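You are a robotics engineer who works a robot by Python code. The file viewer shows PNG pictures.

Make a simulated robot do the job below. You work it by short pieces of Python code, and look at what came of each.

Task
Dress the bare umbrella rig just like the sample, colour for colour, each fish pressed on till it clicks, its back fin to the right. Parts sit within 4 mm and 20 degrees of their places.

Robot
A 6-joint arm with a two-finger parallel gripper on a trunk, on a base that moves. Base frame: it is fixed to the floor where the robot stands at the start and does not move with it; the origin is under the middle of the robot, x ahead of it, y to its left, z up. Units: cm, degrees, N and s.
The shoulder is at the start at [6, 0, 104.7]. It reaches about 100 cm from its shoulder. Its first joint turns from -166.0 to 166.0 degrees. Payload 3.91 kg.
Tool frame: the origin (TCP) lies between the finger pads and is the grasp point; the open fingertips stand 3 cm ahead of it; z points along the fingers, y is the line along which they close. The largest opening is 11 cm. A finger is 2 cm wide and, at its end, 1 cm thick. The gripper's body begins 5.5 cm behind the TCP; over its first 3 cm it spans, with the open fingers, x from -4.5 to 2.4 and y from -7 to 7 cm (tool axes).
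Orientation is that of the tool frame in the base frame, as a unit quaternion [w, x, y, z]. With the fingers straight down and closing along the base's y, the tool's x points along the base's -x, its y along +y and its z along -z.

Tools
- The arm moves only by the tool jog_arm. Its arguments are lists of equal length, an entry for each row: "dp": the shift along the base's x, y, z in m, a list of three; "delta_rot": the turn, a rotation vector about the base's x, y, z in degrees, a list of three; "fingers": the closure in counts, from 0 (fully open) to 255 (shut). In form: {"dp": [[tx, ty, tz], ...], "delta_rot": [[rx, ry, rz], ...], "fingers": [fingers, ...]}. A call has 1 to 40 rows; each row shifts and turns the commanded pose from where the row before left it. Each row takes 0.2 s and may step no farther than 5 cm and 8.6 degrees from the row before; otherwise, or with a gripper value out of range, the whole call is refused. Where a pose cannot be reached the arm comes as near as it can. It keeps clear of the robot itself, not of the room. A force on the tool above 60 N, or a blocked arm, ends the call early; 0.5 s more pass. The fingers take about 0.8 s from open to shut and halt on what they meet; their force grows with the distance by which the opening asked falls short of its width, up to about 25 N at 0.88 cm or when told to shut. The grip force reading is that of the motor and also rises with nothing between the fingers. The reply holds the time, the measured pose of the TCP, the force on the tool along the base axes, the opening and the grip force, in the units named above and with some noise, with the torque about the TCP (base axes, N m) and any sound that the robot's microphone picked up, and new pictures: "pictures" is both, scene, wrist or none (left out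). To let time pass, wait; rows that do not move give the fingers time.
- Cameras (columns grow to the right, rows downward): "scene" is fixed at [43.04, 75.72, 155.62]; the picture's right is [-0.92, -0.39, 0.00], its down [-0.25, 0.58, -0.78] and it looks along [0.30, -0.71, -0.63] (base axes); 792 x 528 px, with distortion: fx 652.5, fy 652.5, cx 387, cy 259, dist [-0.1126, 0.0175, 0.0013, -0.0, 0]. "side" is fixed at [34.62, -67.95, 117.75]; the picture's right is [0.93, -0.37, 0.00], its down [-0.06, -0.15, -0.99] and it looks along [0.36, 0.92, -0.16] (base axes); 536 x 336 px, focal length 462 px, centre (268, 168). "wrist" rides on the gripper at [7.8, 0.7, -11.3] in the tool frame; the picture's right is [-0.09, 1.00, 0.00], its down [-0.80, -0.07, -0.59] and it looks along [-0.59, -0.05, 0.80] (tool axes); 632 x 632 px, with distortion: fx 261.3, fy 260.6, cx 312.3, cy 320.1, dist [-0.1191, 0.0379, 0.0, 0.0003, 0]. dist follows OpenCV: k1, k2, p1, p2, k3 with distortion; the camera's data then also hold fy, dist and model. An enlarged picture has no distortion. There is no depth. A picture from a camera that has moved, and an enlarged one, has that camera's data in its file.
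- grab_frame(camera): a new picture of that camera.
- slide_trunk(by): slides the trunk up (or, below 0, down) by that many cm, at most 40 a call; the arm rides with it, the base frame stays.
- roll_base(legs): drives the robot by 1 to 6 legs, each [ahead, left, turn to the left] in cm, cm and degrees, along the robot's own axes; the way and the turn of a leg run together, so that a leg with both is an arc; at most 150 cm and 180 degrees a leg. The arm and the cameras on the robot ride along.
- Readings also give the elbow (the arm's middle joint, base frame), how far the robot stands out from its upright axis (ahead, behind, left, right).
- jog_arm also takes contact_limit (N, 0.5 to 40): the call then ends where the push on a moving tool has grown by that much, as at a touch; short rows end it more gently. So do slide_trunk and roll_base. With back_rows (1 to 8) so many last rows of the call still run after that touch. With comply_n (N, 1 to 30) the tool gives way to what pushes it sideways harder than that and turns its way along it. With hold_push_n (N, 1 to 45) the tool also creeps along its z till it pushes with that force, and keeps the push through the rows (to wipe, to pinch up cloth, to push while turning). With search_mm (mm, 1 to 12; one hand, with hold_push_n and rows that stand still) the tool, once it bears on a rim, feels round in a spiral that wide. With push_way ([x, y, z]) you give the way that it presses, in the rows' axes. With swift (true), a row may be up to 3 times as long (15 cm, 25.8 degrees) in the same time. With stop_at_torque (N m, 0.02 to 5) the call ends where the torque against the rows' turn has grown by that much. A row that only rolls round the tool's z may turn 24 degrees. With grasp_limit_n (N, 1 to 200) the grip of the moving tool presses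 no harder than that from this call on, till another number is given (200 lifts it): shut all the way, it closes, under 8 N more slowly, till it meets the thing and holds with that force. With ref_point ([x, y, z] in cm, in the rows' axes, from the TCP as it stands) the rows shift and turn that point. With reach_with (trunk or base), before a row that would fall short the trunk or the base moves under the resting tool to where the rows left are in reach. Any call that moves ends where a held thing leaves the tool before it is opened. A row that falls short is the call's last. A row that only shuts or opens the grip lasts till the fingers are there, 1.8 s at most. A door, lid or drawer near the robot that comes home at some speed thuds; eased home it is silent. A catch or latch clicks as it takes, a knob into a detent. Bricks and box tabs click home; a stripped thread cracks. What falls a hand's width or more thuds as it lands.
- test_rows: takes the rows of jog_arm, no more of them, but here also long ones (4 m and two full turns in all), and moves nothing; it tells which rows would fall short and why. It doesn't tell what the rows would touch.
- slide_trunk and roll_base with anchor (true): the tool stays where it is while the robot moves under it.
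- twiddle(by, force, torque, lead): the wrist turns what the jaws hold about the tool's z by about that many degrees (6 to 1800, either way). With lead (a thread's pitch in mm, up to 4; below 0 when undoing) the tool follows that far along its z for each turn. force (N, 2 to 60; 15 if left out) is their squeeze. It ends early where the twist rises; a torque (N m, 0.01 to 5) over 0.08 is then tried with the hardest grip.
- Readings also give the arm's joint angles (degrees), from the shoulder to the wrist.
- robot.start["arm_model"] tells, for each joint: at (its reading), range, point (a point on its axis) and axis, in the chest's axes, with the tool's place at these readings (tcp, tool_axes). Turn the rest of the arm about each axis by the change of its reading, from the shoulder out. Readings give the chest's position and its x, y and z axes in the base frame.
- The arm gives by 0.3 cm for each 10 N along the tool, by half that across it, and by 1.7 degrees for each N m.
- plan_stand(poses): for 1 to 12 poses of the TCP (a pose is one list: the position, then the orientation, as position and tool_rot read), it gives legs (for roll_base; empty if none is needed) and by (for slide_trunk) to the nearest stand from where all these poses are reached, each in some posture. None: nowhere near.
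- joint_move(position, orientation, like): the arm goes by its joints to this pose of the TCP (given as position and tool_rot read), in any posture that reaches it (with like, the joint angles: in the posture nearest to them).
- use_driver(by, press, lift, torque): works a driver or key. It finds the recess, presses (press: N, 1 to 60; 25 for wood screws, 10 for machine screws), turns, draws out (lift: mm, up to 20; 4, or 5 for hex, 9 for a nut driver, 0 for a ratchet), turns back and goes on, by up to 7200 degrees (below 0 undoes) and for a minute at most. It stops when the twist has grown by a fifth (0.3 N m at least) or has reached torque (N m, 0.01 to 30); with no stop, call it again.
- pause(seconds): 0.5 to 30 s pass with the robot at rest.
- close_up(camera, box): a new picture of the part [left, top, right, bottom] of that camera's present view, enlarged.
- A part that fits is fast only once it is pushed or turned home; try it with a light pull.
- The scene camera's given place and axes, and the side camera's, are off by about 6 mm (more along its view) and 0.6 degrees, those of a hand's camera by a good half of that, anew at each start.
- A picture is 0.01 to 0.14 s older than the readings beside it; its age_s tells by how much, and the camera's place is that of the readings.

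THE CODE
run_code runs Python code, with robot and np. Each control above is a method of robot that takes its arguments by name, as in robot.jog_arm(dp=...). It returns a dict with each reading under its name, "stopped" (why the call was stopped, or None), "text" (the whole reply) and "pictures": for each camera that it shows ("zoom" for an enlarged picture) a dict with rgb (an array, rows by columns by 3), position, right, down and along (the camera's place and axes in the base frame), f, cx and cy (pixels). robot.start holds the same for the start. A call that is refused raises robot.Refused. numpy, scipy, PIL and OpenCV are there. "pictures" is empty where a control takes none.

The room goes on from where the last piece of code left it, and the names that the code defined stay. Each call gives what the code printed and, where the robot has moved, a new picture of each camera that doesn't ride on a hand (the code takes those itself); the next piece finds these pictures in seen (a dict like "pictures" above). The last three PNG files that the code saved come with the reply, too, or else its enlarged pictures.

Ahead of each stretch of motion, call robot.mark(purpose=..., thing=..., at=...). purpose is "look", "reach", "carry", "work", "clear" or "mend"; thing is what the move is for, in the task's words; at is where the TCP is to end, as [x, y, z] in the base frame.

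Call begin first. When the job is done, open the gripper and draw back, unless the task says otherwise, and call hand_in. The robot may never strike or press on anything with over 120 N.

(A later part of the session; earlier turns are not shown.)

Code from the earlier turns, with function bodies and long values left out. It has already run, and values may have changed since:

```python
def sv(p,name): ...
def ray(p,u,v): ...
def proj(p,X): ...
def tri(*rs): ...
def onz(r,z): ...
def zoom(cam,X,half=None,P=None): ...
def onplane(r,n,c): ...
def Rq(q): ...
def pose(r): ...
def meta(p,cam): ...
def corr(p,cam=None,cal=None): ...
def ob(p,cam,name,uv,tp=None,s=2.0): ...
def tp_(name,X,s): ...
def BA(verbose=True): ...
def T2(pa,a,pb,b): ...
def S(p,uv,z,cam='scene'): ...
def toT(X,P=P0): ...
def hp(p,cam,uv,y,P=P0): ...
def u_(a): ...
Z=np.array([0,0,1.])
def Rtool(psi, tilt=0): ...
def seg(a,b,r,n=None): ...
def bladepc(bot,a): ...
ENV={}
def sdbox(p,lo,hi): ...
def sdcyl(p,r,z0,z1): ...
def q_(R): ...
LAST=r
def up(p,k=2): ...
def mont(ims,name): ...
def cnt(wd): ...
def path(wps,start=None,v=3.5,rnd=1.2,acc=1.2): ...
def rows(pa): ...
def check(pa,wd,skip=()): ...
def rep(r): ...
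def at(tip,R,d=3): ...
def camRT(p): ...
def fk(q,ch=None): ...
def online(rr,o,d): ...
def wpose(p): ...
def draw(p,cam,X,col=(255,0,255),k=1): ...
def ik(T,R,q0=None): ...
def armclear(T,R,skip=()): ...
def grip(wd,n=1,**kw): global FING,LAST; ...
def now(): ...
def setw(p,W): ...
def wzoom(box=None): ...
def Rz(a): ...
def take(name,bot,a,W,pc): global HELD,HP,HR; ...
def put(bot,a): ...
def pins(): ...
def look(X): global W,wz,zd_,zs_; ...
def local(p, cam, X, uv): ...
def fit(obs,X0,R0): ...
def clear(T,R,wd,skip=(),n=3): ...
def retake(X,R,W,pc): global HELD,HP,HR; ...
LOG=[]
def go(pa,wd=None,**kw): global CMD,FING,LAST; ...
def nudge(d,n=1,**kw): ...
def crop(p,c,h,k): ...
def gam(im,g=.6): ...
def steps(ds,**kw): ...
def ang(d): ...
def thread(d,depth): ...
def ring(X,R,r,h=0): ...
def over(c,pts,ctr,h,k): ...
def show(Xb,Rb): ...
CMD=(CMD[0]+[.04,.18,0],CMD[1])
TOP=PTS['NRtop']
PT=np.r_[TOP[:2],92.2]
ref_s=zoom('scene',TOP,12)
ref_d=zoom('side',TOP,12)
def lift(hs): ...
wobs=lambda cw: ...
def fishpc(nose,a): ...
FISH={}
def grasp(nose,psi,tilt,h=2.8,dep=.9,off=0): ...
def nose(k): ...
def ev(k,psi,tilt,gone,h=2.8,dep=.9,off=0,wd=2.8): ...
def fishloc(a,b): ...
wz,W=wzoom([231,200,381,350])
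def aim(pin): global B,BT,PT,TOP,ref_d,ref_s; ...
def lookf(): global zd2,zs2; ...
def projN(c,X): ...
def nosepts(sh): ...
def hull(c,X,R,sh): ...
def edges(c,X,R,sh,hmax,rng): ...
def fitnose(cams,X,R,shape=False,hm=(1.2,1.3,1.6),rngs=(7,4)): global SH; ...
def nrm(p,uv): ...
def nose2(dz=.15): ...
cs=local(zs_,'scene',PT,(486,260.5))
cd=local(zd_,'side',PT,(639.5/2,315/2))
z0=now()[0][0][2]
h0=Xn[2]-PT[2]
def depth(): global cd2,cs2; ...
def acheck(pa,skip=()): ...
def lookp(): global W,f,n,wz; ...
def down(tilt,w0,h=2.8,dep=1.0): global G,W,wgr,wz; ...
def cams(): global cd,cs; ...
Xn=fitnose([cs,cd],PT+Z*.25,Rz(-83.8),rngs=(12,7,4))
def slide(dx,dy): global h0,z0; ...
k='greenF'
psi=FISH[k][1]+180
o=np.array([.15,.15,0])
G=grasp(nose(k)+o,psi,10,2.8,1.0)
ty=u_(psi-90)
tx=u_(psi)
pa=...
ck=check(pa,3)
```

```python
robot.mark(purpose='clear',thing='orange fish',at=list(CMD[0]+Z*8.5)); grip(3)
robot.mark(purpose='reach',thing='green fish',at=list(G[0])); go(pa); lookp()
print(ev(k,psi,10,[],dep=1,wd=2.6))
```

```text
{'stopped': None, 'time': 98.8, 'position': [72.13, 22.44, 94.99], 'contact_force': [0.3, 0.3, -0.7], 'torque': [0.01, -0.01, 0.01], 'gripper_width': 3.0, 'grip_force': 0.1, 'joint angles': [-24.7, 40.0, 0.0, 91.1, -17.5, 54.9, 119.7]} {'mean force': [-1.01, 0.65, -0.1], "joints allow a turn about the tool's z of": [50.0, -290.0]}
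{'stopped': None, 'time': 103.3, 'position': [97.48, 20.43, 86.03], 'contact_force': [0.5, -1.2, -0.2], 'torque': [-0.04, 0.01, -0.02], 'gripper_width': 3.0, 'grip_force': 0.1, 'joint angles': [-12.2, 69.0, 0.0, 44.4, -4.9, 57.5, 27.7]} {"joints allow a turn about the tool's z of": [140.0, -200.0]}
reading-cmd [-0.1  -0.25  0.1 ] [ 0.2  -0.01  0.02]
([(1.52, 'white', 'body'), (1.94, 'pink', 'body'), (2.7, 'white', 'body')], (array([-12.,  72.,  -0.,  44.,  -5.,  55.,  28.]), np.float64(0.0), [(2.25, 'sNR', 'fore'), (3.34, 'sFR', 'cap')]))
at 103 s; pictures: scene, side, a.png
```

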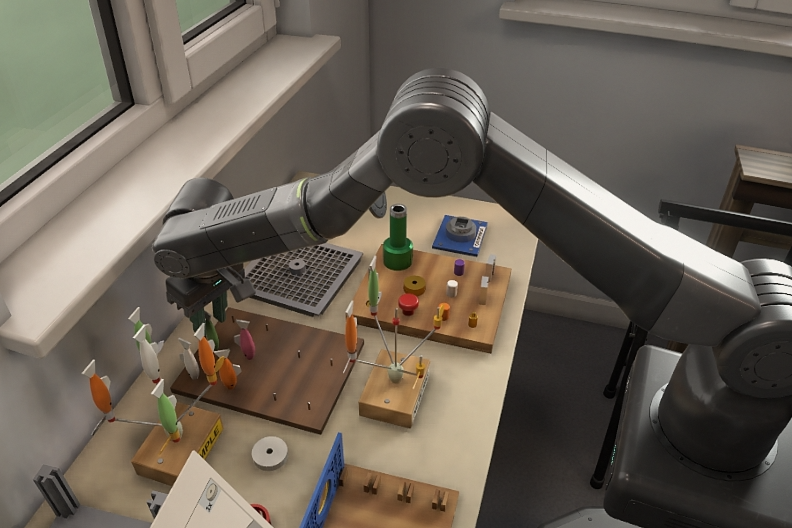

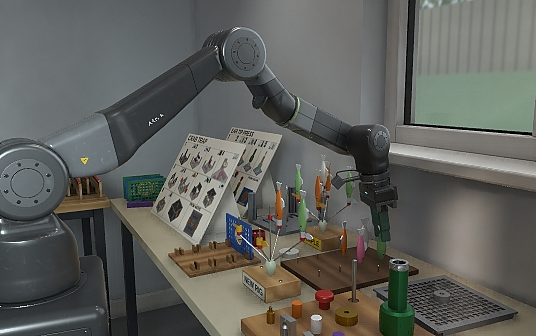

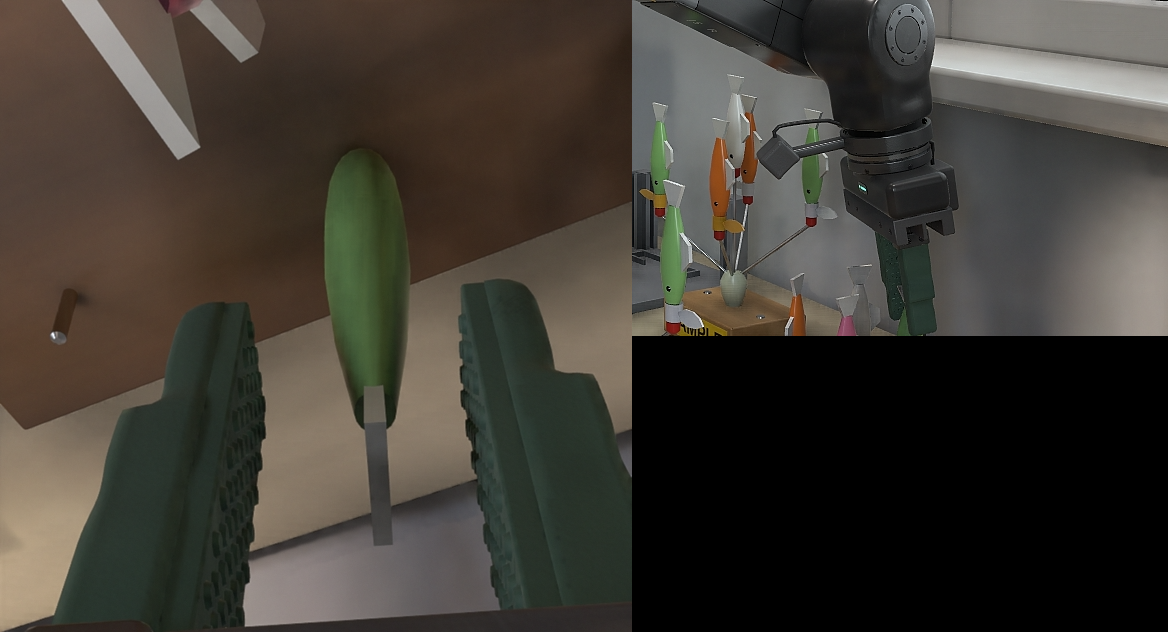

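```python
c=fishloc((375.5,422),(383,545)); print(nose(k)+o)
down(10,2.8)
k1=zoom('scene',[94,30,101],4); k2=zoom('side',[92,28,100],5); sv(k1,'b.png'); up(k2).save('c.png'); Wk=W; qk=LAST['joint angles']
```

```text
tail [97.87 20.85 86.2 ] -14.523155393052376 2.2846605272006273
[97.87 20.62 78.19]
{'stopped': None, 'time': 105.0, 'position': [97.47, 20.67, 82.94], 'contact_force': [-0.5, -0.2, -1.5], 'torque': [0.01, 0.02, 0.01], 'gripper_width': 3.0, 'grip_force': 0.0, 'joint angles': [-12.4, 71.6, 0.0, 44.2, -5.1, 55.0, 28.2]} {"joints allow a turn about the tool's z of": [140.0, -200.0]}
reading-cmd [-0.14 -0.26 -0.07] [ 0.16 -0.05  0.06]
{'stopped': None, 'time': 105.8, 'position': [97.48, 20.65, 82.95], 'contact_force': [0.7, -0.6, 1.1], 'torque': [0.02, 0.03, 0.02], 'gripper_width': 1.31, 'grip_force': 24.4, 'joint angles': [-12.3, 71.7, 0.0, 44.1, -5.1, 55.1, 28.2]} {'mean force': [0.35, 0.21, -0.25], "joints allow a turn about the tool's z of": [140.0, -200.0]}
at 106 s; pictures: scene, side, a.png, b.png, c.png
```

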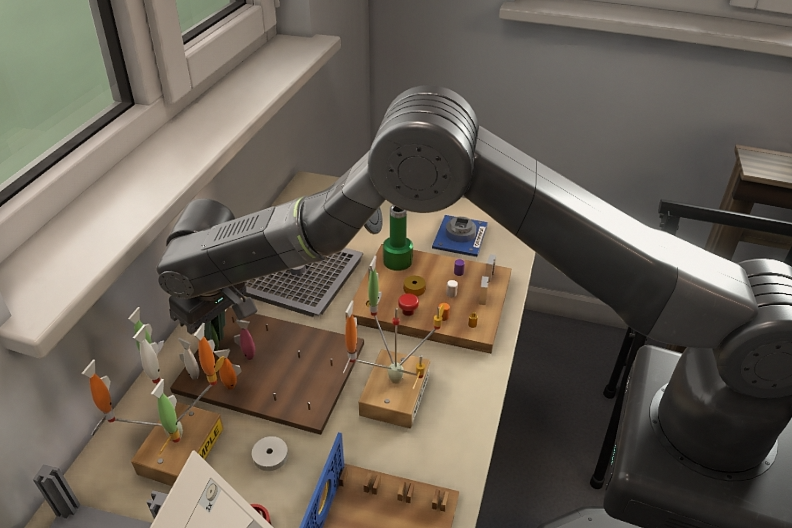

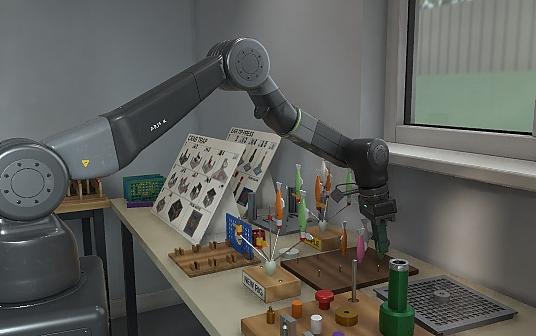

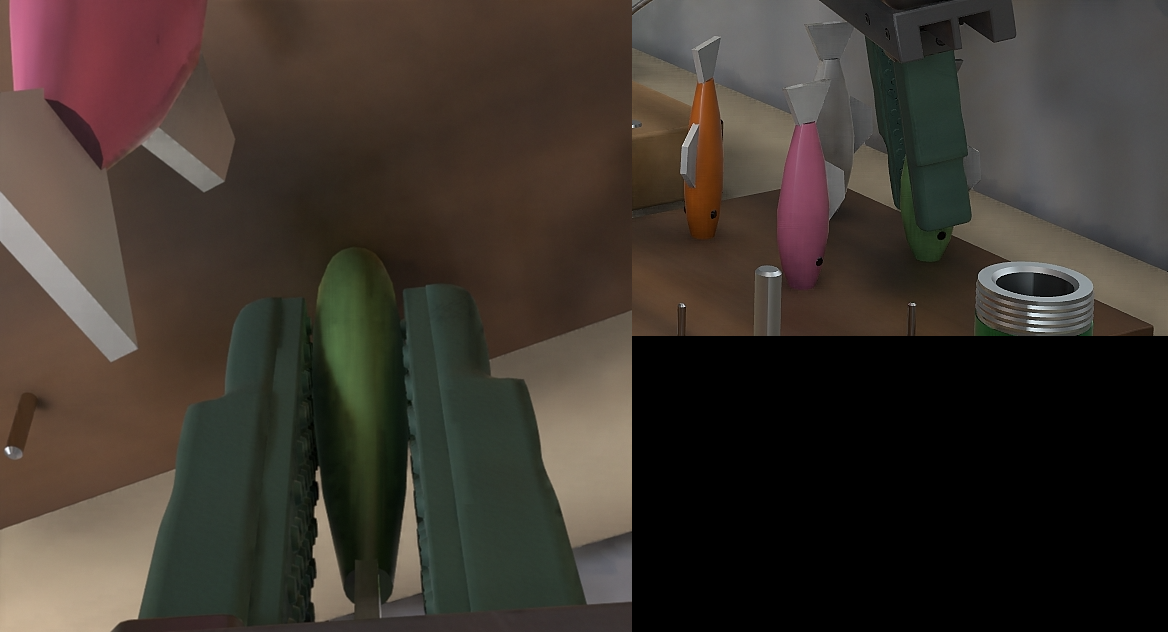

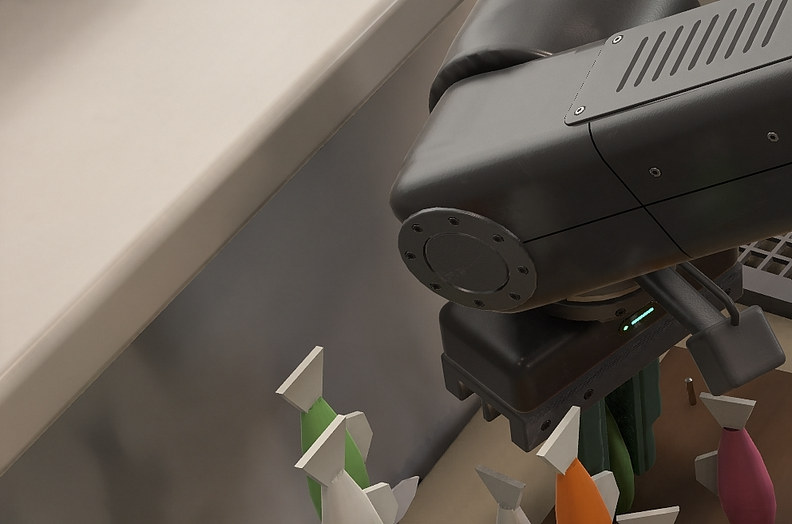

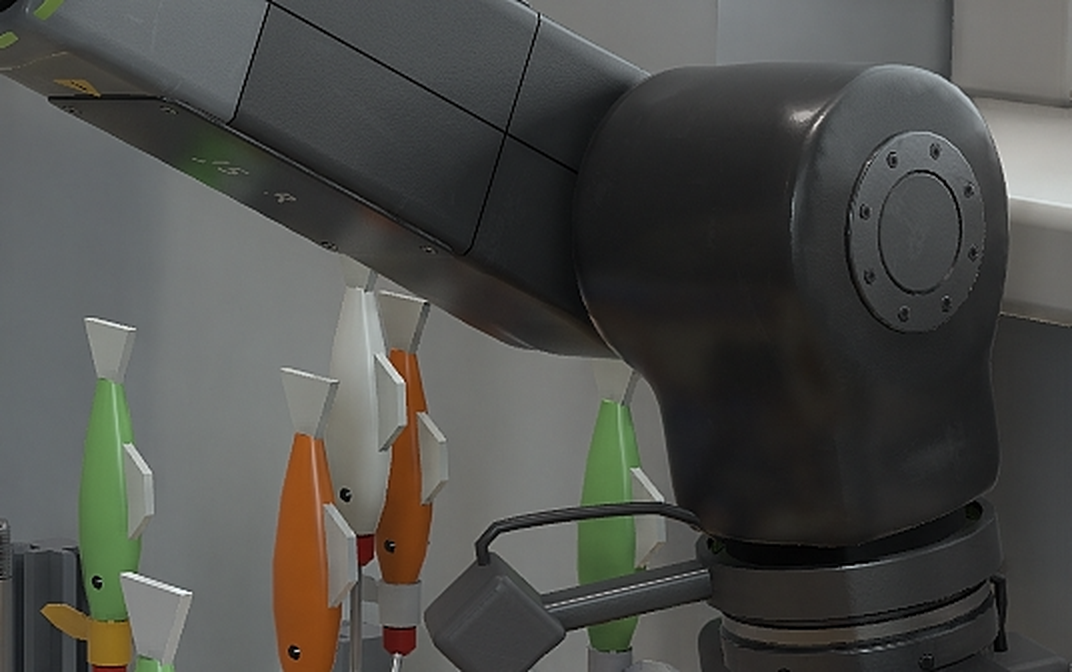

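```python
take(k,c,FISH[k][1],CMD,fishpc); ENV['tp_'+k]=seg(nose(k),nose(k)+Z*1.5,.15)
aim('NL')
e=put(PT+Z*.55+[.08,.25,0],-83.8)
p0=lift([0,.25,.75,1.5,2.3])
pa=p0[:-1]+path([(CMD[0]+Z*4,CMD[1]),(CMD[0]+[-1.5,0,11],CMD[1]),(CMD[0]+[-11,0,20],Rz(-30)@CMD[1]),(e[0]+[10,0,8],Rz(10)@e[1]),(e[0]+[2,0,7],e[1]),(e[0]+[0,0,3],e[1]),e],start=p0[-1],rnd=1.2); ck=check(pa,1.4); print(ck,acheck(pa), clear(e[0]-Z*2.6,e[1],3))
robot.mark(purpose='carry',thing='green fish',at=list(e[0]-Z*2.6))
if min(x[0] for x in ck[1] if x[1] not in('tp_'+k,'pinNL'))>.8:
    go(pa+[pa[-1]]); look(TOP); mont([ref_s,ref_d],'c.png')
```

```text
in hand [0.49 0.   4.76]
(22, [(-0.09, 'tp_greenF', 'held', 0), (0.31, 'tp_greenF', 'tip', 0), (0.47, 'pinNL', 'held', 21), (1.57, 'white', 'body', 0), (2.04, 'pink', 'body', 0)]) [(2.04, 'sNR', 'fore', 0), (2.2, 'sNR', 'fore', 1)] [(1.24, 'pinNL', 'tip'), (2.12, 'bNL', 'tip'), (3.89, 'pinC', 'tip')]
{'stopped': None, 'time': 110.6, 'position': [62.5, 21.26, 97.76], 'contact_force': [0.1, -0.1, -0.2], 'torque': [0.0, -0.04, 0.01], 'gripper_width': 1.31, 'grip_force': 24.9, 'joint angles': [-27.0, 27.4, 0.0, 105.8, -12.4, 50.9, 118.9]} {"joints allow a turn about the tool's z of": [50.0, -290.0]}
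reading-cmd [-0.09 -0.1   0.15] [-0.13 -0.11  0.12]
held bottom [62.55 21.03 92.91] target [62.55 20.89 92.15]
at 111 s; pictures: scene, side, a.png, b.png, c.png
```

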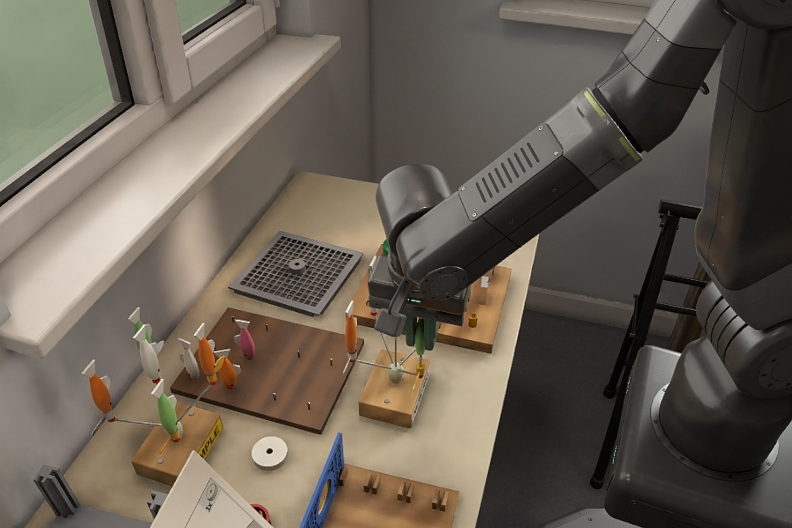

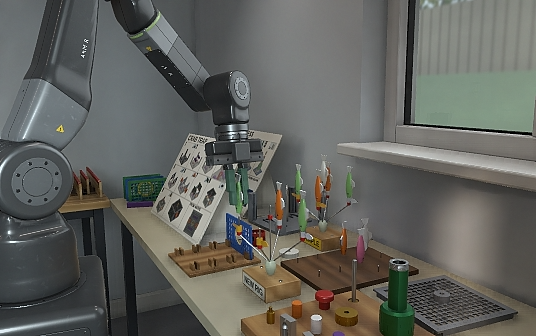

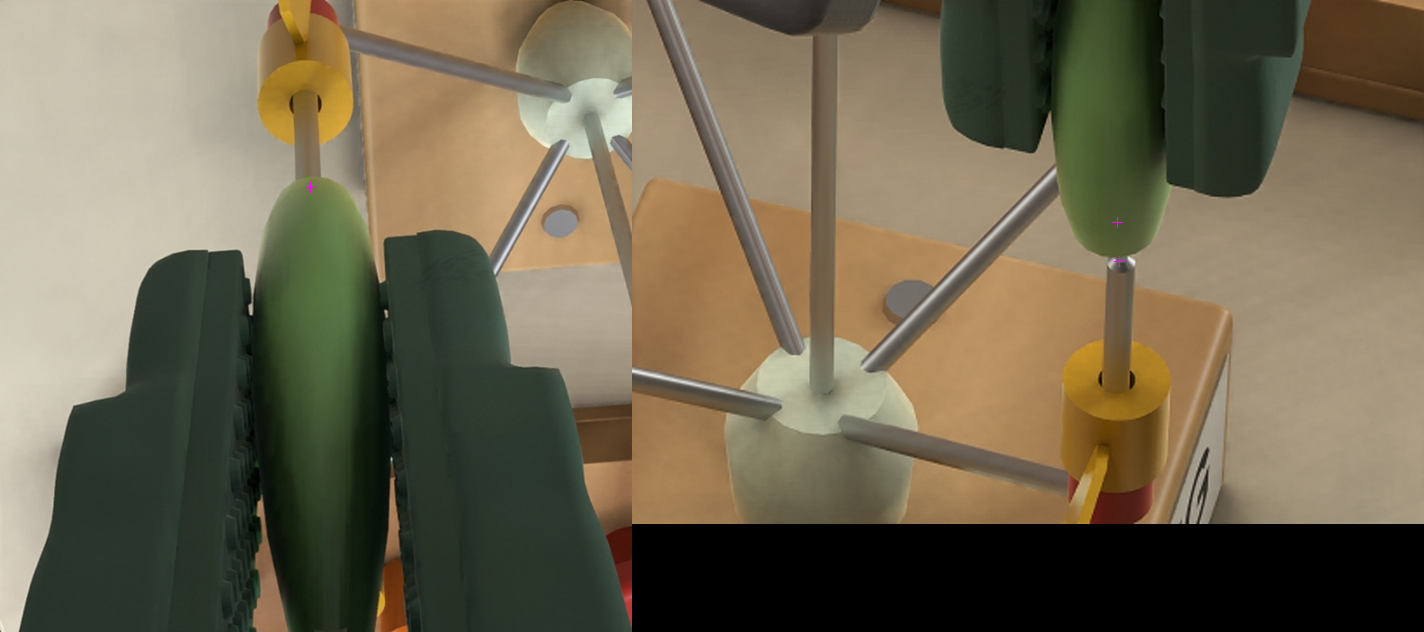

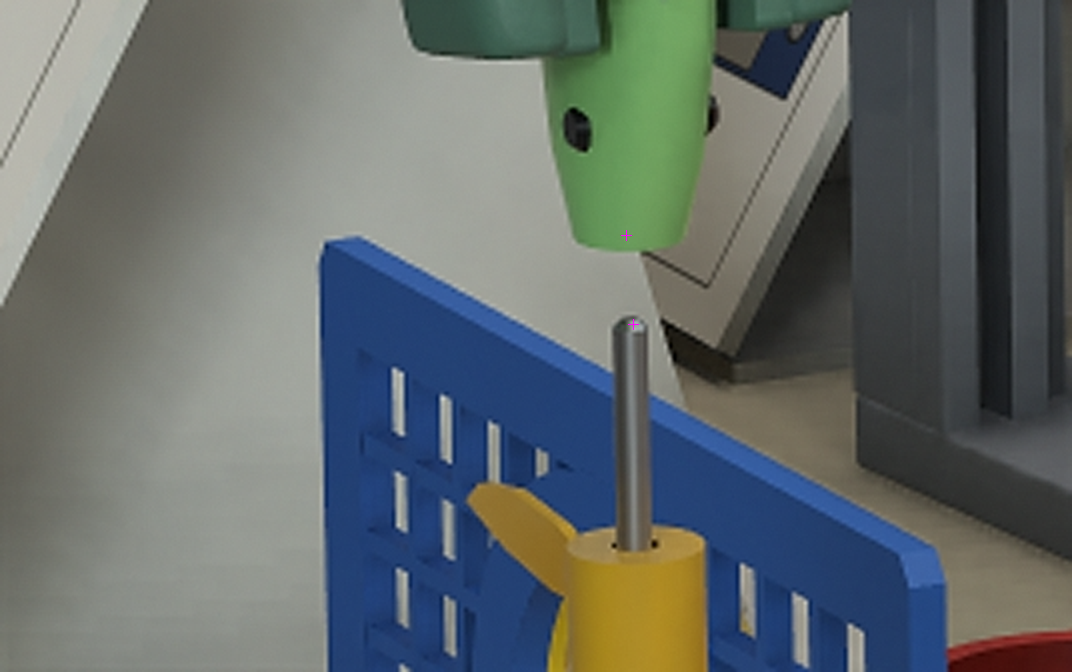

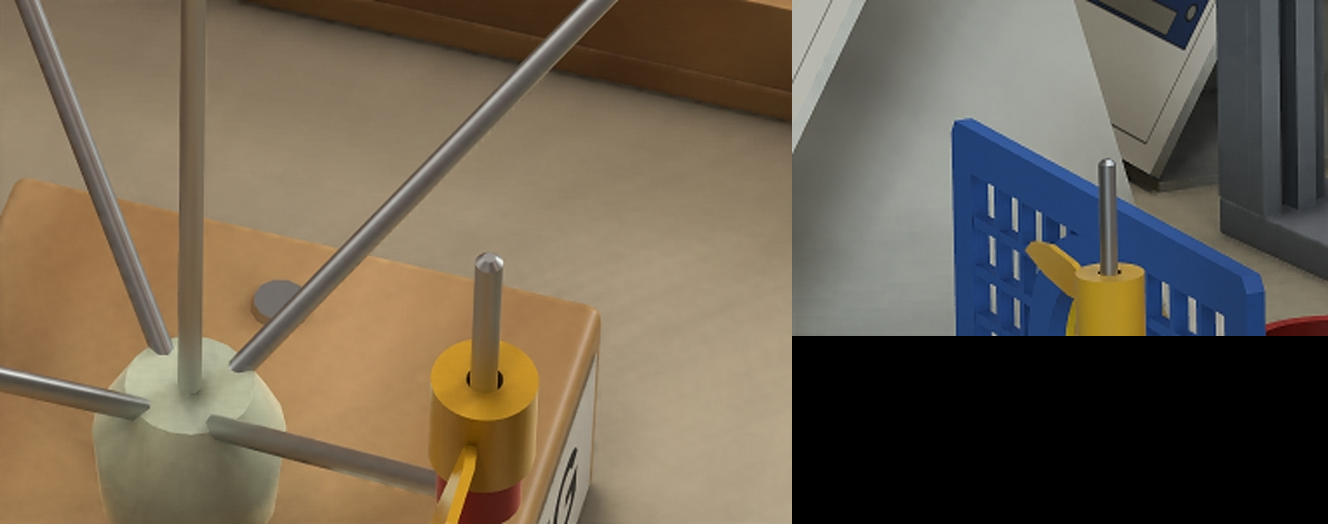

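```python
UV=((489,257),(630/2,316.5/2)); cams()
X0,er=tri(ray(cs,1114-632,227),ray(cd,630/2,238/2)); print(X0-PT,er)
Xn=fitnose([cs,cd],X0,Rz(-83.8))
nose2(.2); cams(); Xn=fitnose([cs,cd],PT+Z*.2,Rz(-83.8),rngs=(12,7,4))
```

```text
[0.05 0.17 0.64] [0.02 0.02]
nose-pin [0.048, 0.149, 0.658] shape [0.48 0.47 1.03 0.62 1.16 0.75] med 0.44537913019240705 [63, 62]
{'stopped': None, 'time': 111.3, 'position': [62.4, 21.03, 97.27], 'contact_force': [0.0, 0.6, 0.5], 'torque': [-0.03, -0.03, 0.01], 'gripper_width': 1.31, 'grip_force': 25.0, 'joint angles': [-26.8, 27.8, 0.0, 106.4, -12.6, 50.0, 118.9]} {"joints allow a turn about the tool's z of": [50.0, -290.0]}
reading-cmd [-0.22 -0.2   0.2 ] [-0.15 -0.1   0.09]
held bottom [62.37 20.78 92.5 ] target [62.55 20.89 92.15]
nose-pin [0.023, -0.058, 0.268] shape [0.48 0.47 1.03 0.62 1.16 0.75] med 0.6441497164339012 [59, 64]
at 111 s; pictures: scene, side, b.png, a.png
```

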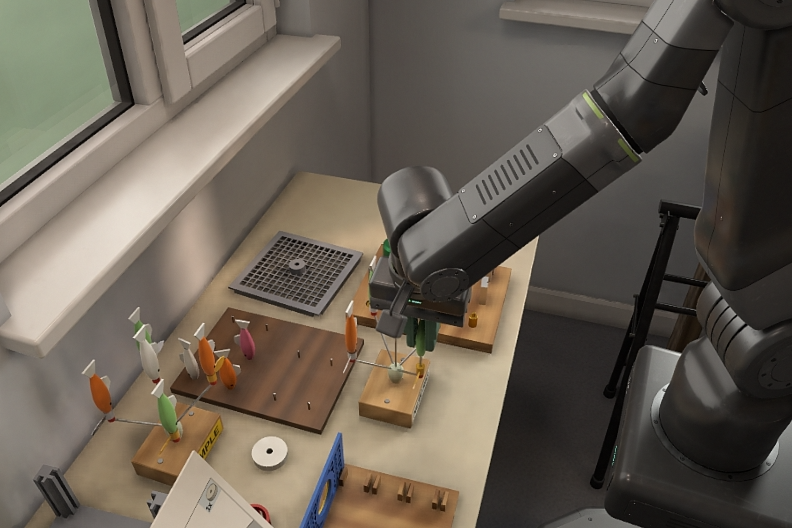

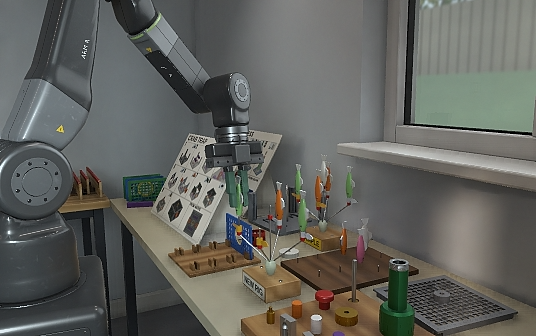

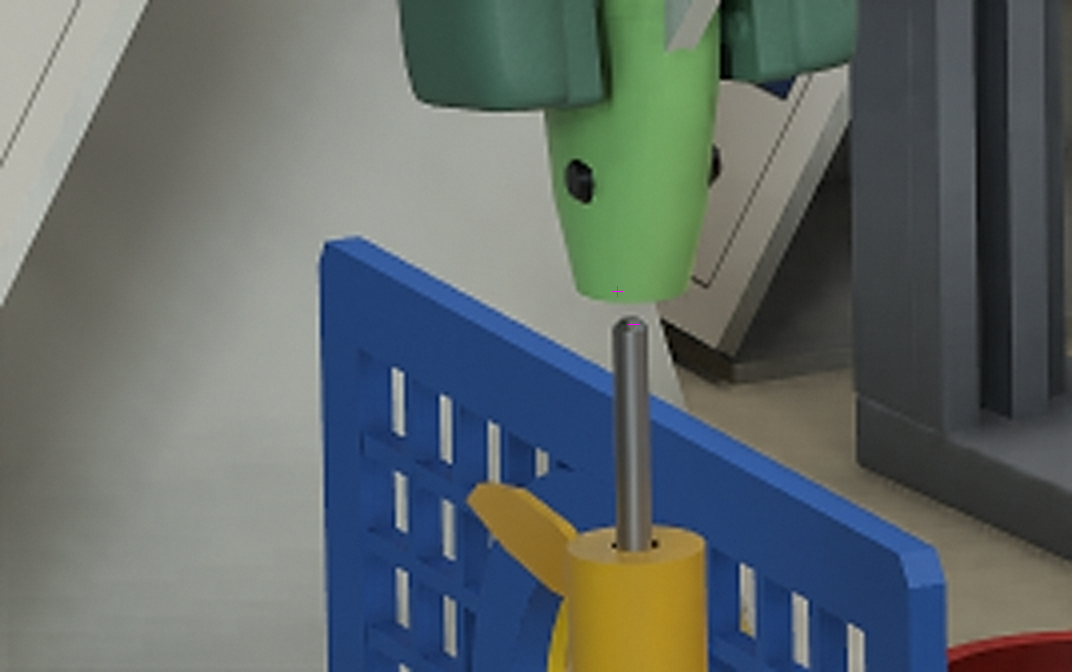

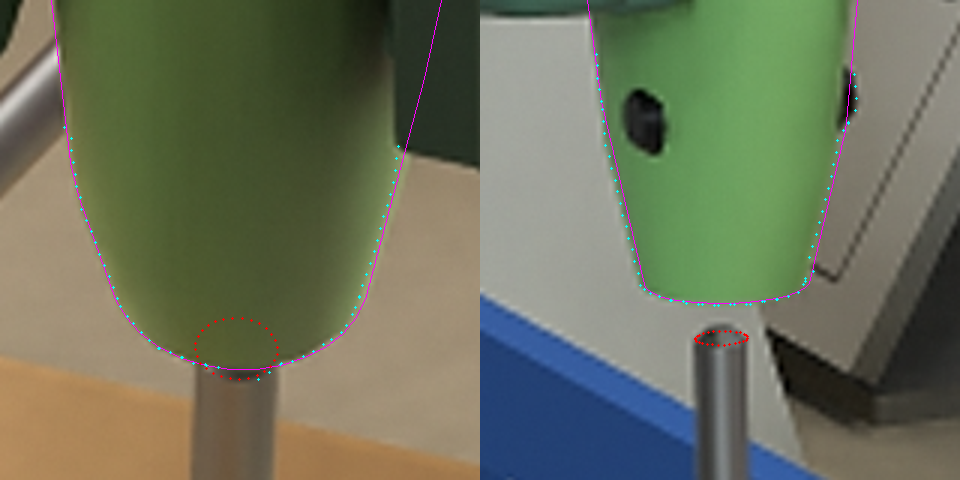

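```python
def slide(dx,dy,deep=2.12,lim=6):
    global z0,h0
    z0=now()[0][0][2]; h0=Xn[2]-PT[2]; rest=deep+h0-.8
    steps([[dx,dy,-.05],[0,0,-.1],[0,0,-.17],[0,0,-.28]]+[[0,0,-rest/5]]*5+[[0,0,-.2]],contact_limit=lim); return depth()
robot.mark(purpose='work',thing='green fish',at=list(CMD[0]-Z*2.3))
h=slide(-.015,.03)
```

```text
{'stopped': "stopped in row 10: the force on the tool changed by as much as was asked; the commanded pose now lies on the row's line, as far along as the tool got", 'time': 114.1, 'position': [62.48, 21.28, 94.92], 'contact_force': [-0.8, 1.7, 1.5], 'torque': [0.08, -0.02, 0.02], 'gripper_width': 1.31, 'grip_force': 25.1, 'joint angles': [-26.7, 30.5, 0.0, 107.5, -13.2, 46.2, 119.9]} {"joints allow a turn about the tool's z of": [50.0, -290.0], 'heard': 'snap', 'stopped in row 10': "the force on the tool changed by as much as was asked; the commanded pose now lies on the row's line, as far along as the tool got"}
reading-cmd [-0.06 -0.09  0.34] [-0.08 -0.11  0.13]
nose rel tip by readings -1.9793525411518118
at 114 s; pictures: scene, side, b.png
```

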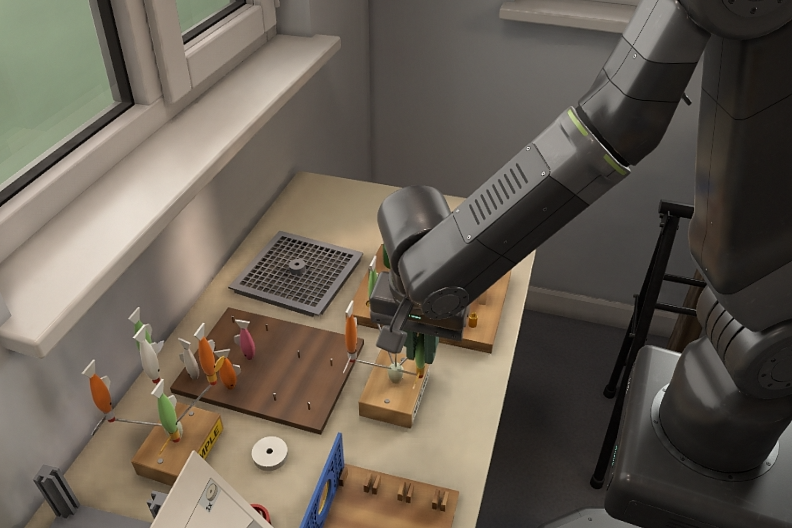

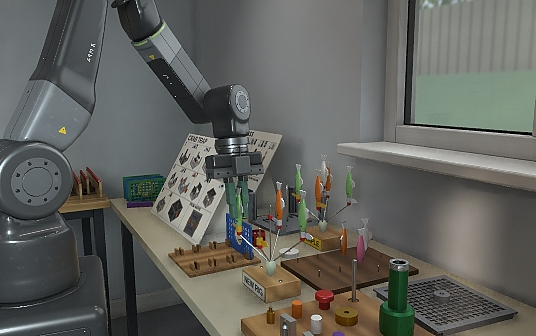

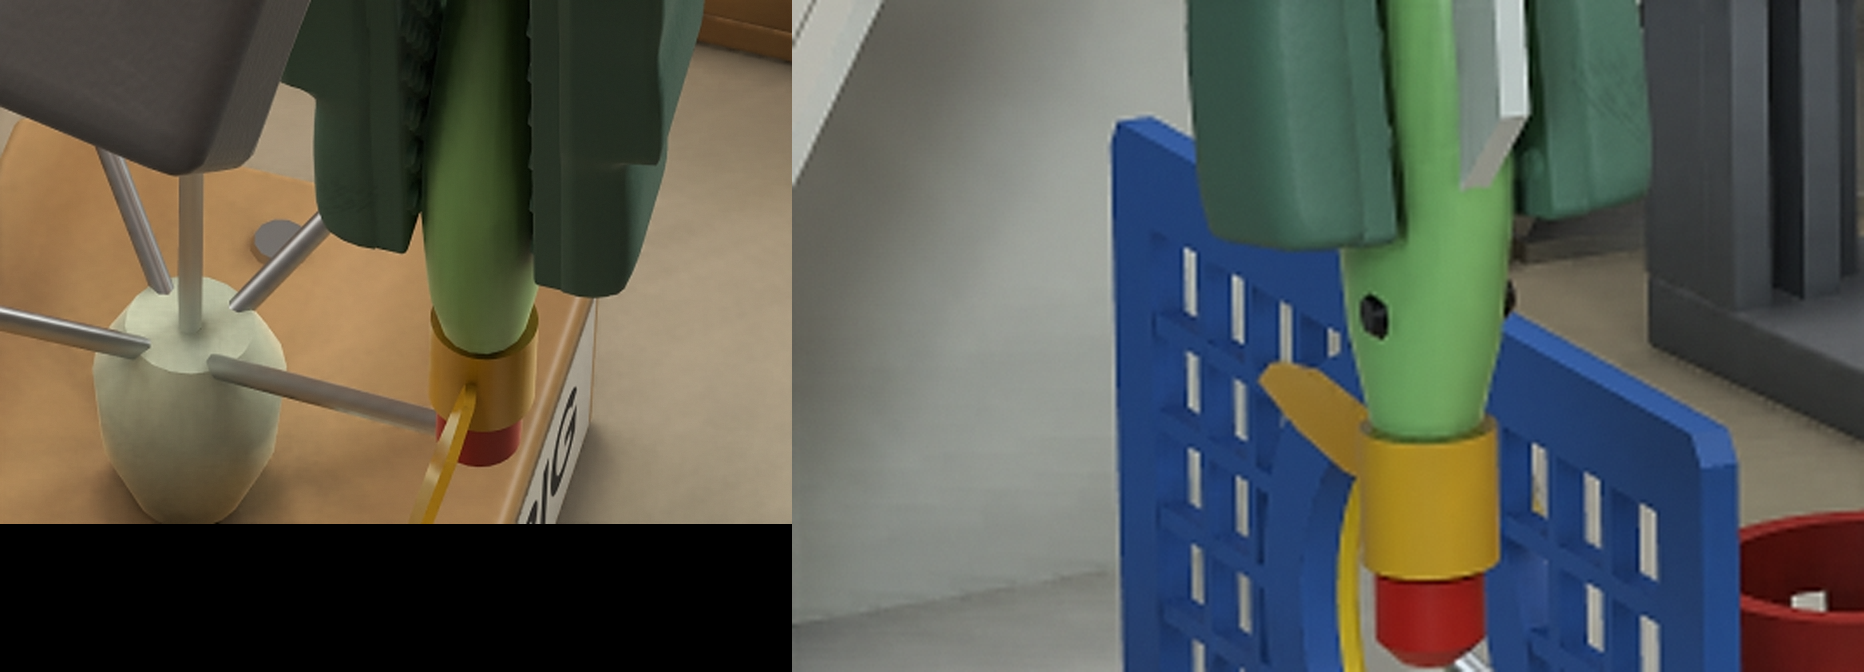

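```python
LOG.pop(); CMD=(CMD[0]+[.06,.09,-.12],CMD[1])
steps([[-.02,.03,.15],[0,0,0],[0,0,0]]); depth()
ENV['fNL']=fishpc(np.r_[TOP[:2],90.22],-83.8); HELD=None
fr=fk(qk)[2]; wc=Wk[0]-20.5*Wk[1][:,2]; ax=fr[5][1]
print('cap',online(ray(corr(k1,'scene'),467,263),wc,ax),[np.linalg.norm(onplane(ray(corr(k1,'scene'),*uv),ax,ax@wc+10.05)-wc-10.05*ax) for uv in[(398,243),(537,275),(485,311)]])
for tilt in (28,31,34,38):
    for dep,off in ((1,0),(.7,0),(.7,-.3)): print(tilt,dep,off,*ev('orN',215.4,tilt,[],dep=dep,off=off))
f3b=zoom('scene',[94,20,83],5); sv(f3b,'a.png')
```

```text
{'stopped': None, 'time': 114.8, 'position': [62.48, 21.29, 94.92], 'contact_force': [-0.2, -0.1, -4.5], 'torque': [0.05, -0.05, 0.03], 'gripper_width': 1.31, 'grip_force': 25.0, 'joint angles': [-26.8, 30.4, 0.0, 107.6, -13.3, 46.2, 120.1]} {'mean force': [0.7, 0.32, -4.33], "joints allow a turn about the tool's z of": [50.0, -290.0]}
reading-cmd [-0.04 -0.11 -0.03] [-0.1  -0.11  0.12]
nose rel tip by readings -1.9800824429598691
cap (np.float64(9.823687471983929), np.float64(0.008385598074737675)) [np.float64(2.174230756449466), np.float64(2.458350477994604), np.float64(2.0002448951828824)]
28 1 0 [(0.59, 'sNR', 'body'), (0.64, 'pink', 'body'), (1.0, 'sNR', 'body')] (array([  -3.,   62.,   -0.,   79., -134.,  -21.,  107.]), np.float64(0.0), [(0.46, 'fFR', 'fore'), (3.48, 'fFL', 'fore')])
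28 0.7 0 [(0.81, 'sNR', 'body'), (0.94, 'pink', 'body'), (1.0, 'sNR', 'body')] (array([  -3.,   62.,   -0.,   79., -134.,  -21.,  107.]), np.float64(0.0), [(0.46, 'fFR', 'fore'), (3.58, 'fFL', 'fore')])
28 0.7 -0.3 [(0.55, 'sNR', 'body'), (0.74, 'sNR', 'body'), (0.8, 'pink', 'body')] (array([  -3.,   62.,   -0.,   78., -135.,  -21.,  108.]), np.float64(0.0), [(0.65, 'fFR', 'fore'), (3.68, 'fFL', 'fore')])
31 1 0 [(0.59, 'pink', 'body'), (0.98, 'sNR', 'body'), (1.42, 'sNR', 'body')] (array([  -4.,   62.,    0.,   82., -118.,  -18.,   91.]), np.float64(0.0), [(-0.43, 'fFR', 'fore'), (1.73, 'fFL', 'fore')])
31 0.7 0 [(0.89, 'pink', 'body'), (1.17, 'sNR', 'body'), (1.42, 'sNR', 'body')] (array([  -4.,   62.,    0.,   82., -118.,  -18.,   91.]), np.float64(0.0), [(-0.43, 'fFR', 'fore'), (1.83, 'fFL', 'fore')])
31 0.7 -0.3 [(0.74, 'pink', 'body'), (0.88, 'sNR', 'body'), (1.16, 'sNR', 'body')] (array([  -4.,   62.,    0.,   82., -119.,  -18.,   92.]), np.float64(0.0), [(-0.18, 'fFR', 'cap'), (1.92, 'fFL', 'fore')])
34 1 0 [(0.56, 'pink', 'body'), (1.37, 'sNR', 'body'), (1.76, 'sNR', 'body')] (array([ -5.,  62.,  -0.,  85., -99., -17.,  74.]), np.float64(0.0), [(-0.52, 'fFL', 'cap'), (-0.43, 'fFR', 'fore')])
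34 0.7 0 [(0.86, 'pink', 'body'), (1.55, 'sNR', 'body'), (1.82, 'sNR', 'body')] (array([ -5.,  62.,   0.,  85., -99., -17.,  74.]), np.float64(0.0), [(-0.53, 'fFR', 'fore'), (-0.42, 'fFL', 'cap')])
34 0.7 -0.3 [(0.69, 'pink', 'body'), (1.25, 'sNR', 'body'), (1.57, 'sNR', 'body')] (array([  -5.,   62.,   -0.,   85., -100.,  -17.,   75.]), np.float64(0.0), [(-0.59, 'fFR', 'fore'), (-0.33, 'fFL', 'cap')])
38 1 0 [(0.54, 'pink', 'body'), (1.49, 'pink', 'body'), (2.04, 'pink', 'fing')] (array([ -7.,  63.,  -0.,  87., -78., -17.,  54.]), np.float64(0.0), [(-1.86, 'fFL', 'cap'), (-0.2, 'pinFL', 'cap')])
38 0.7 0 [(0.84, 'pink', 'body'), (1.79, 'pink', 'body'), (2.04, 'pink', 'fing')] (array([ -7.,  62.,  -0.,  87., -78., -17.,  54.]), np.float64(0.0), [(-1.86, 'fFL', 'cap'), (-0.2, 'pinFL', 'cap')])
38 0.7 -0.3 [(0.66, 'pink', 'body'), (1.6, 'pink', 'body'), (2.1, 'pink', 'fing')] (array([ -7.,  62.,   0.,  87., -79., -17.,  55.]), np.float64(0.0), [(-1.81, 'fFL', 'fore'), (-0.04, 'pinFL', 'cap')])
at 115 s; pictures: scene, side, b.png, a.png
```

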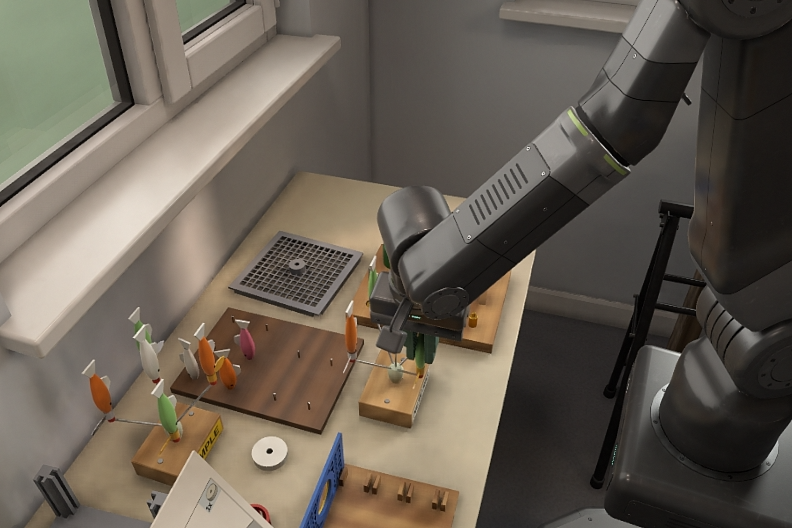

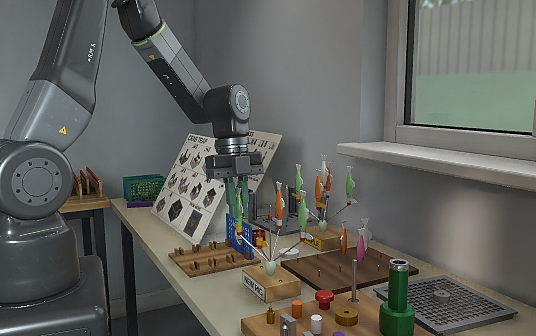

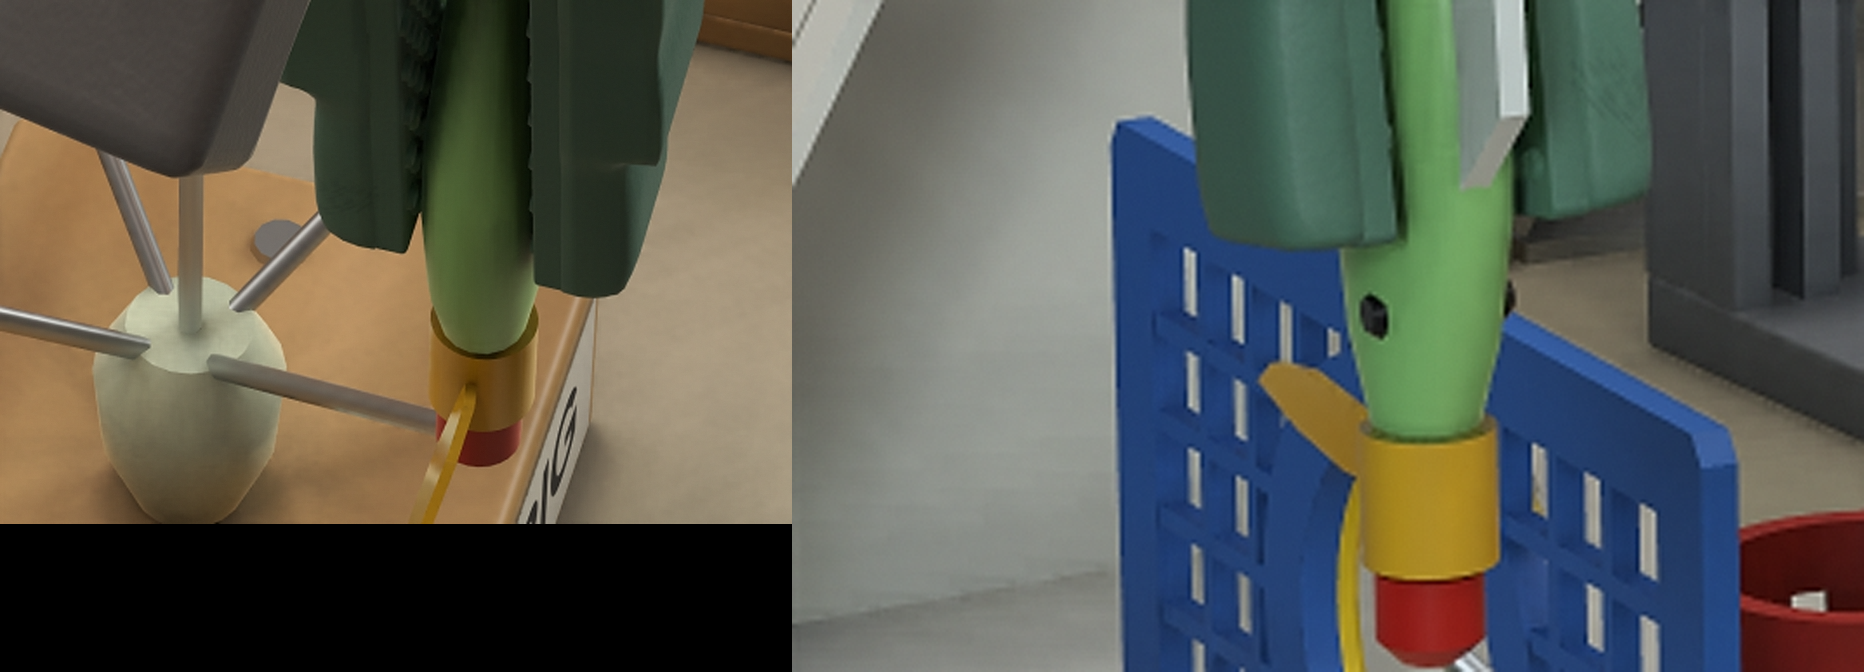

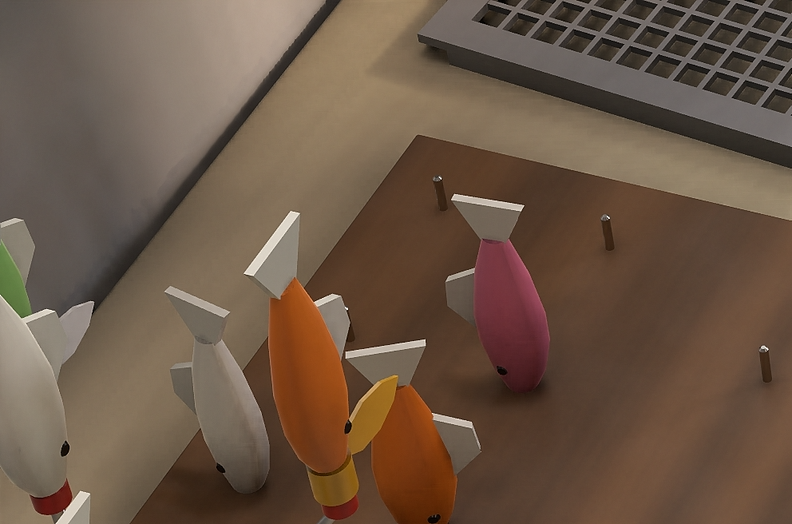

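```python
def armclear(T,R,skip=()):
    q,cst=ik(T,R,[-15,55,0,70,0,50,np.clip(195-ang(R[:,0])%360,-150,150)]); fr=fk(q)[2]; wc,a5=fr[5]; a4=fr[4][1]; n=np.cross(a4,a5); B=np.array([a4,n,a5]).T; out=[]
    for k,pc in ENV.items():
        if k in skip: continue
        p=(pc[:,:3]-wc)@B
        D={'j5':sdcyl(p,4.2,-3.8,4.5),'cap':sdcyl(p,3.4,4,10.1),'fore':sdbox(p,[-20,-3.7,3],[-2,3.7,10.1]),'f2':sdbox(p,[-35,-4.2,-4.2],[-12,4.2,5])}
        d,part=min(((v-pc[:,3]).min(),kk) for kk,v in D.items()); out.append((round(float(d),2),k,part))
    return q.round(0),round(float(cst),3),sorted(out)[:2]
for tilt in (28,31,34): print(tilt,*ev('orN',215.4,tilt,[],dep=.7))
for psi in (176.5,184,190,196,202):
    for tilt in (10,14,18,22,26):
        a,b=ev('white',psi,tilt,['orN'],h=3.0,dep=.7,wd=2.8); print(psi,tilt,a[0],b[2])
```

```text
28 [(0.81, 'sNR', 'body'), (0.94, 'pink', 'body'), (1.0, 'sNR', 'body')] (array([-13.,  61.,   0.,  69.,  24.,  26., -42.]), 0.0, [(4.48, 'sNR', 'cap'), (5.8, 'fFR', 'j5')])
31 [(0.89, 'pink', 'body'), (1.17, 'sNR', 'body'), (1.42, 'sNR', 'body')] (array([-12.,  61.,  -0.,  70.,  30.,  24., -48.]), 0.0, [(4.67, 'fFR', 'j5'), (4.94, 'sNR', 'cap')])
34 [(0.86, 'pink', 'body'), (1.55, 'sNR', 'body'), (1.82, 'sNR', 'body')] (array([-11.,  60.,   0.,  71.,  38.,  22., -56.]), 0.0, [(3.66, 'fFR', 'j5'), (4.26, 'fFL', 'j5')])
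176.5 10 (-1.17, 'sFR', 'body') [(0.03, 'sC', 'cap'), (2.11, 'sNR', 'fore')]
176.5 14 (-0.77, 'sFR', 'body') [(0.27, 'sC', 'cap'), (0.95, 'sNR', 'cap')]
176.5 18 (-0.41, 'sFR', 'body') [(-0.09, 'sNR', 'cap'), (1.84, 'sC', 'cap')]
176.5 22 (0.07, 'sFR', 'body') [(-0.4, 'sNR', 'cap'), (3.6, 'sC', 'cap')]
176.5 26 (0.61, 'sFR', 'body') [(-0.17, 'sNR', 'j5'), (4.13, 'sNL', 'cap')]
184 10 (-0.74, 'sFR', 'body') [(0.51, 'sC', 'cap'), (2.31, 'sNR', 'fore')]
184 14 (-0.31, 'sFR', 'body') [(0.38, 'sC', 'cap'), (1.22, 'sNR', 'cap')]
184 18 (0.23, 'sFR', 'body') [(0.25, 'sNR', 'cap'), (1.8, 'sC', 'cap')]
184 22 (0.77, 'sFR', 'body') [(-0.11, 'sNR', 'cap'), (3.5, 'sC', 'cap')]
184 26 (1.05, 'pink', 'body') [(0.13, 'sNR', 'cap'), (5.03, 'sNL', 'cap')]
190 10 (-0.37, 'sFR', 'body') [(0.9, 'sC', 'cap'), (2.48, 'sNR', 'fore')]
190 14 (0.18, 'sFR', 'body') [(0.81, 'sC', 'cap'), (1.51, 'sNR', 'cap')]
190 18 (0.73, 'sFR', 'body') [(0.61, 'sNR', 'cap'), (1.75, 'sC', 'cap')]
190 22 (1.19, 'pink', 'body') [(0.17, 'sNR', 'cap'), (3.2, 'sC', 'cap')]
190 26 (0.72, 'pink', 'body') [(0.24, 'sNR', 'cap'), (4.87, 'sC', 'cap')]
196 10 (0.08, 'sFR', 'body') [(1.28, 'sC', 'cap'), (2.67, 'sNR', 'fore')]
196 14 (0.64, 'sFR', 'body') [(1.35, 'sC', 'cap'), (1.86, 'sNR', 'cap')]
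196 18 (1.19, 'sFR', 'body') [(1.05, 'sNR', 'cap'), (1.99, 'sC', 'cap')]
196 22 (1.49, 'sNR', 'body') [(0.53, 'sNR', 'cap'), (3.07, 'sC', 'cap')]
196 26 (0.94, 'pink', 'body') [(0.42, 'sNR', 'cap'), (4.33, 'sC', 'cap')]
202 10 (0.43, 'sFR', 'body') [(1.66, 'sC', 'cap'), (2.89, 'sNR', 'fore')]
202 14 (0.99, 'sFR', 'body') [(1.9, 'sC', 'cap'), (2.27, 'sNR', 'cap')]
202 18 (1.52, 'sFR', 'box') [(1.55, 'sNR', 'cap'), (2.48, 'sC', 'cap')]
202 22 (1.6, 'sNR', 'body') [(1.02, 'sNR', 'cap'), (3.35, 'sC', 'cap')]
202 26 (0.87, 'sNR', 'body') [(0.81, 'sNR', 'cap'), (4.33, 'sC', 'cap')]
at 115 s; pictures: none, as the robot has not moved
```

```python
k='orN'; psi=215.4; o=np.array([.13,.2,0]); G=grasp(nose(k)+o,psi,31,2.8,.7); ty=u_(psi-90); tx=u_(psi)
pa=path([(CMD[0]+Z*9,CMD[1]),(CMD[0]+[12,0,9],Rtool(165,16)),(G[0]+Z*15+tx*5,Rtool(210,30)),(G[0]+Z*8+tx*2.5,G[1]),(G[0]+Z*3+tx*.7,G[1])],start=CMD,rnd=1.2,acc=.7); ck=check(pa,3); ac=acheck(pa); print(ck,ac)
print([armclear(*p)[0][4:].tolist() for p in pa[::3]])
print(robot.test_rows(fingers=[185]*(len(pa)-1),**rows(pa))['text'])
if ck[1][0][0]>.45 and ac[0][0]>1.5:
    robot.mark(purpose='clear',thing='green fish',at=list(CMD[0]+Z*9)); grip(3)
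    robot.mark(purpose='reach',thing='orange fish',at=list(G[0])); go(pa); lookp(); mont([zoom('scene',[89,26,87],5),zoom('side',[89,24,86],5)],'b.png')
```

```text
(26, [(0.66, 'fNL', 'tip', 0), (0.82, 'orN', 'tip', 25), (1.34, 'pinNL', 'tip', 0), (1.65, 'sNR', 'fing', 22), (2.12, 'fFR', 'cam', 21)]) [(5.28, 'fFR', 'j5', 26), (5.32, 'fFR', 'j5', 25)]
[[-13.0, 47.0, 120.0], [-12.0, 52.0, 119.0], [-12.0, 60.0, 109.0], [-15.0, 55.0, 86.0], [-15.0, 50.0, 60.0], [-11.0, 41.0, 32.0], [4.0, 32.0, -5.0], [22.0, 29.0, -38.0], [28.0, 26.0, -46.0]]
every row is in reach
{'stopped': None, 'time': 116.0, 'position': [62.5, 21.12, 94.97], 'contact_force': [0.7, 0.9, -0.8], 'torque': [-0.01, -0.03, 0.03], 'gripper_width': 3.01, 'grip_force': 0.1, 'joint angles': [-26.9, 30.4, 0.0, 107.5, -13.3, 46.3, 120.1]} {'mean force': [0.33, -0.19, -0.56], "joints allow a turn about the tool's z of": [50.0, -290.0]}
{'stopped': None, 'time': 121.5, 'position': [89.44, 25.12, 85.97], 'contact_force': [-0.2, -0.3, 0.5], 'torque': [-0.01, -0.02, -0.01], 'gripper_width': 3.01, 'grip_force': 0.1, 'joint angles': [-12.1, 56.8, 0.0, 71.8, 28.0, 25.3, -45.8]} {"joints allow a turn about the tool's z of": [220.0, -120.0]}
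reading-cmd [-0.09 -0.13  0.06] [-0.12  0.13 -0.26]
at 122 s; pictures: scene, side, a.png, b.png
```

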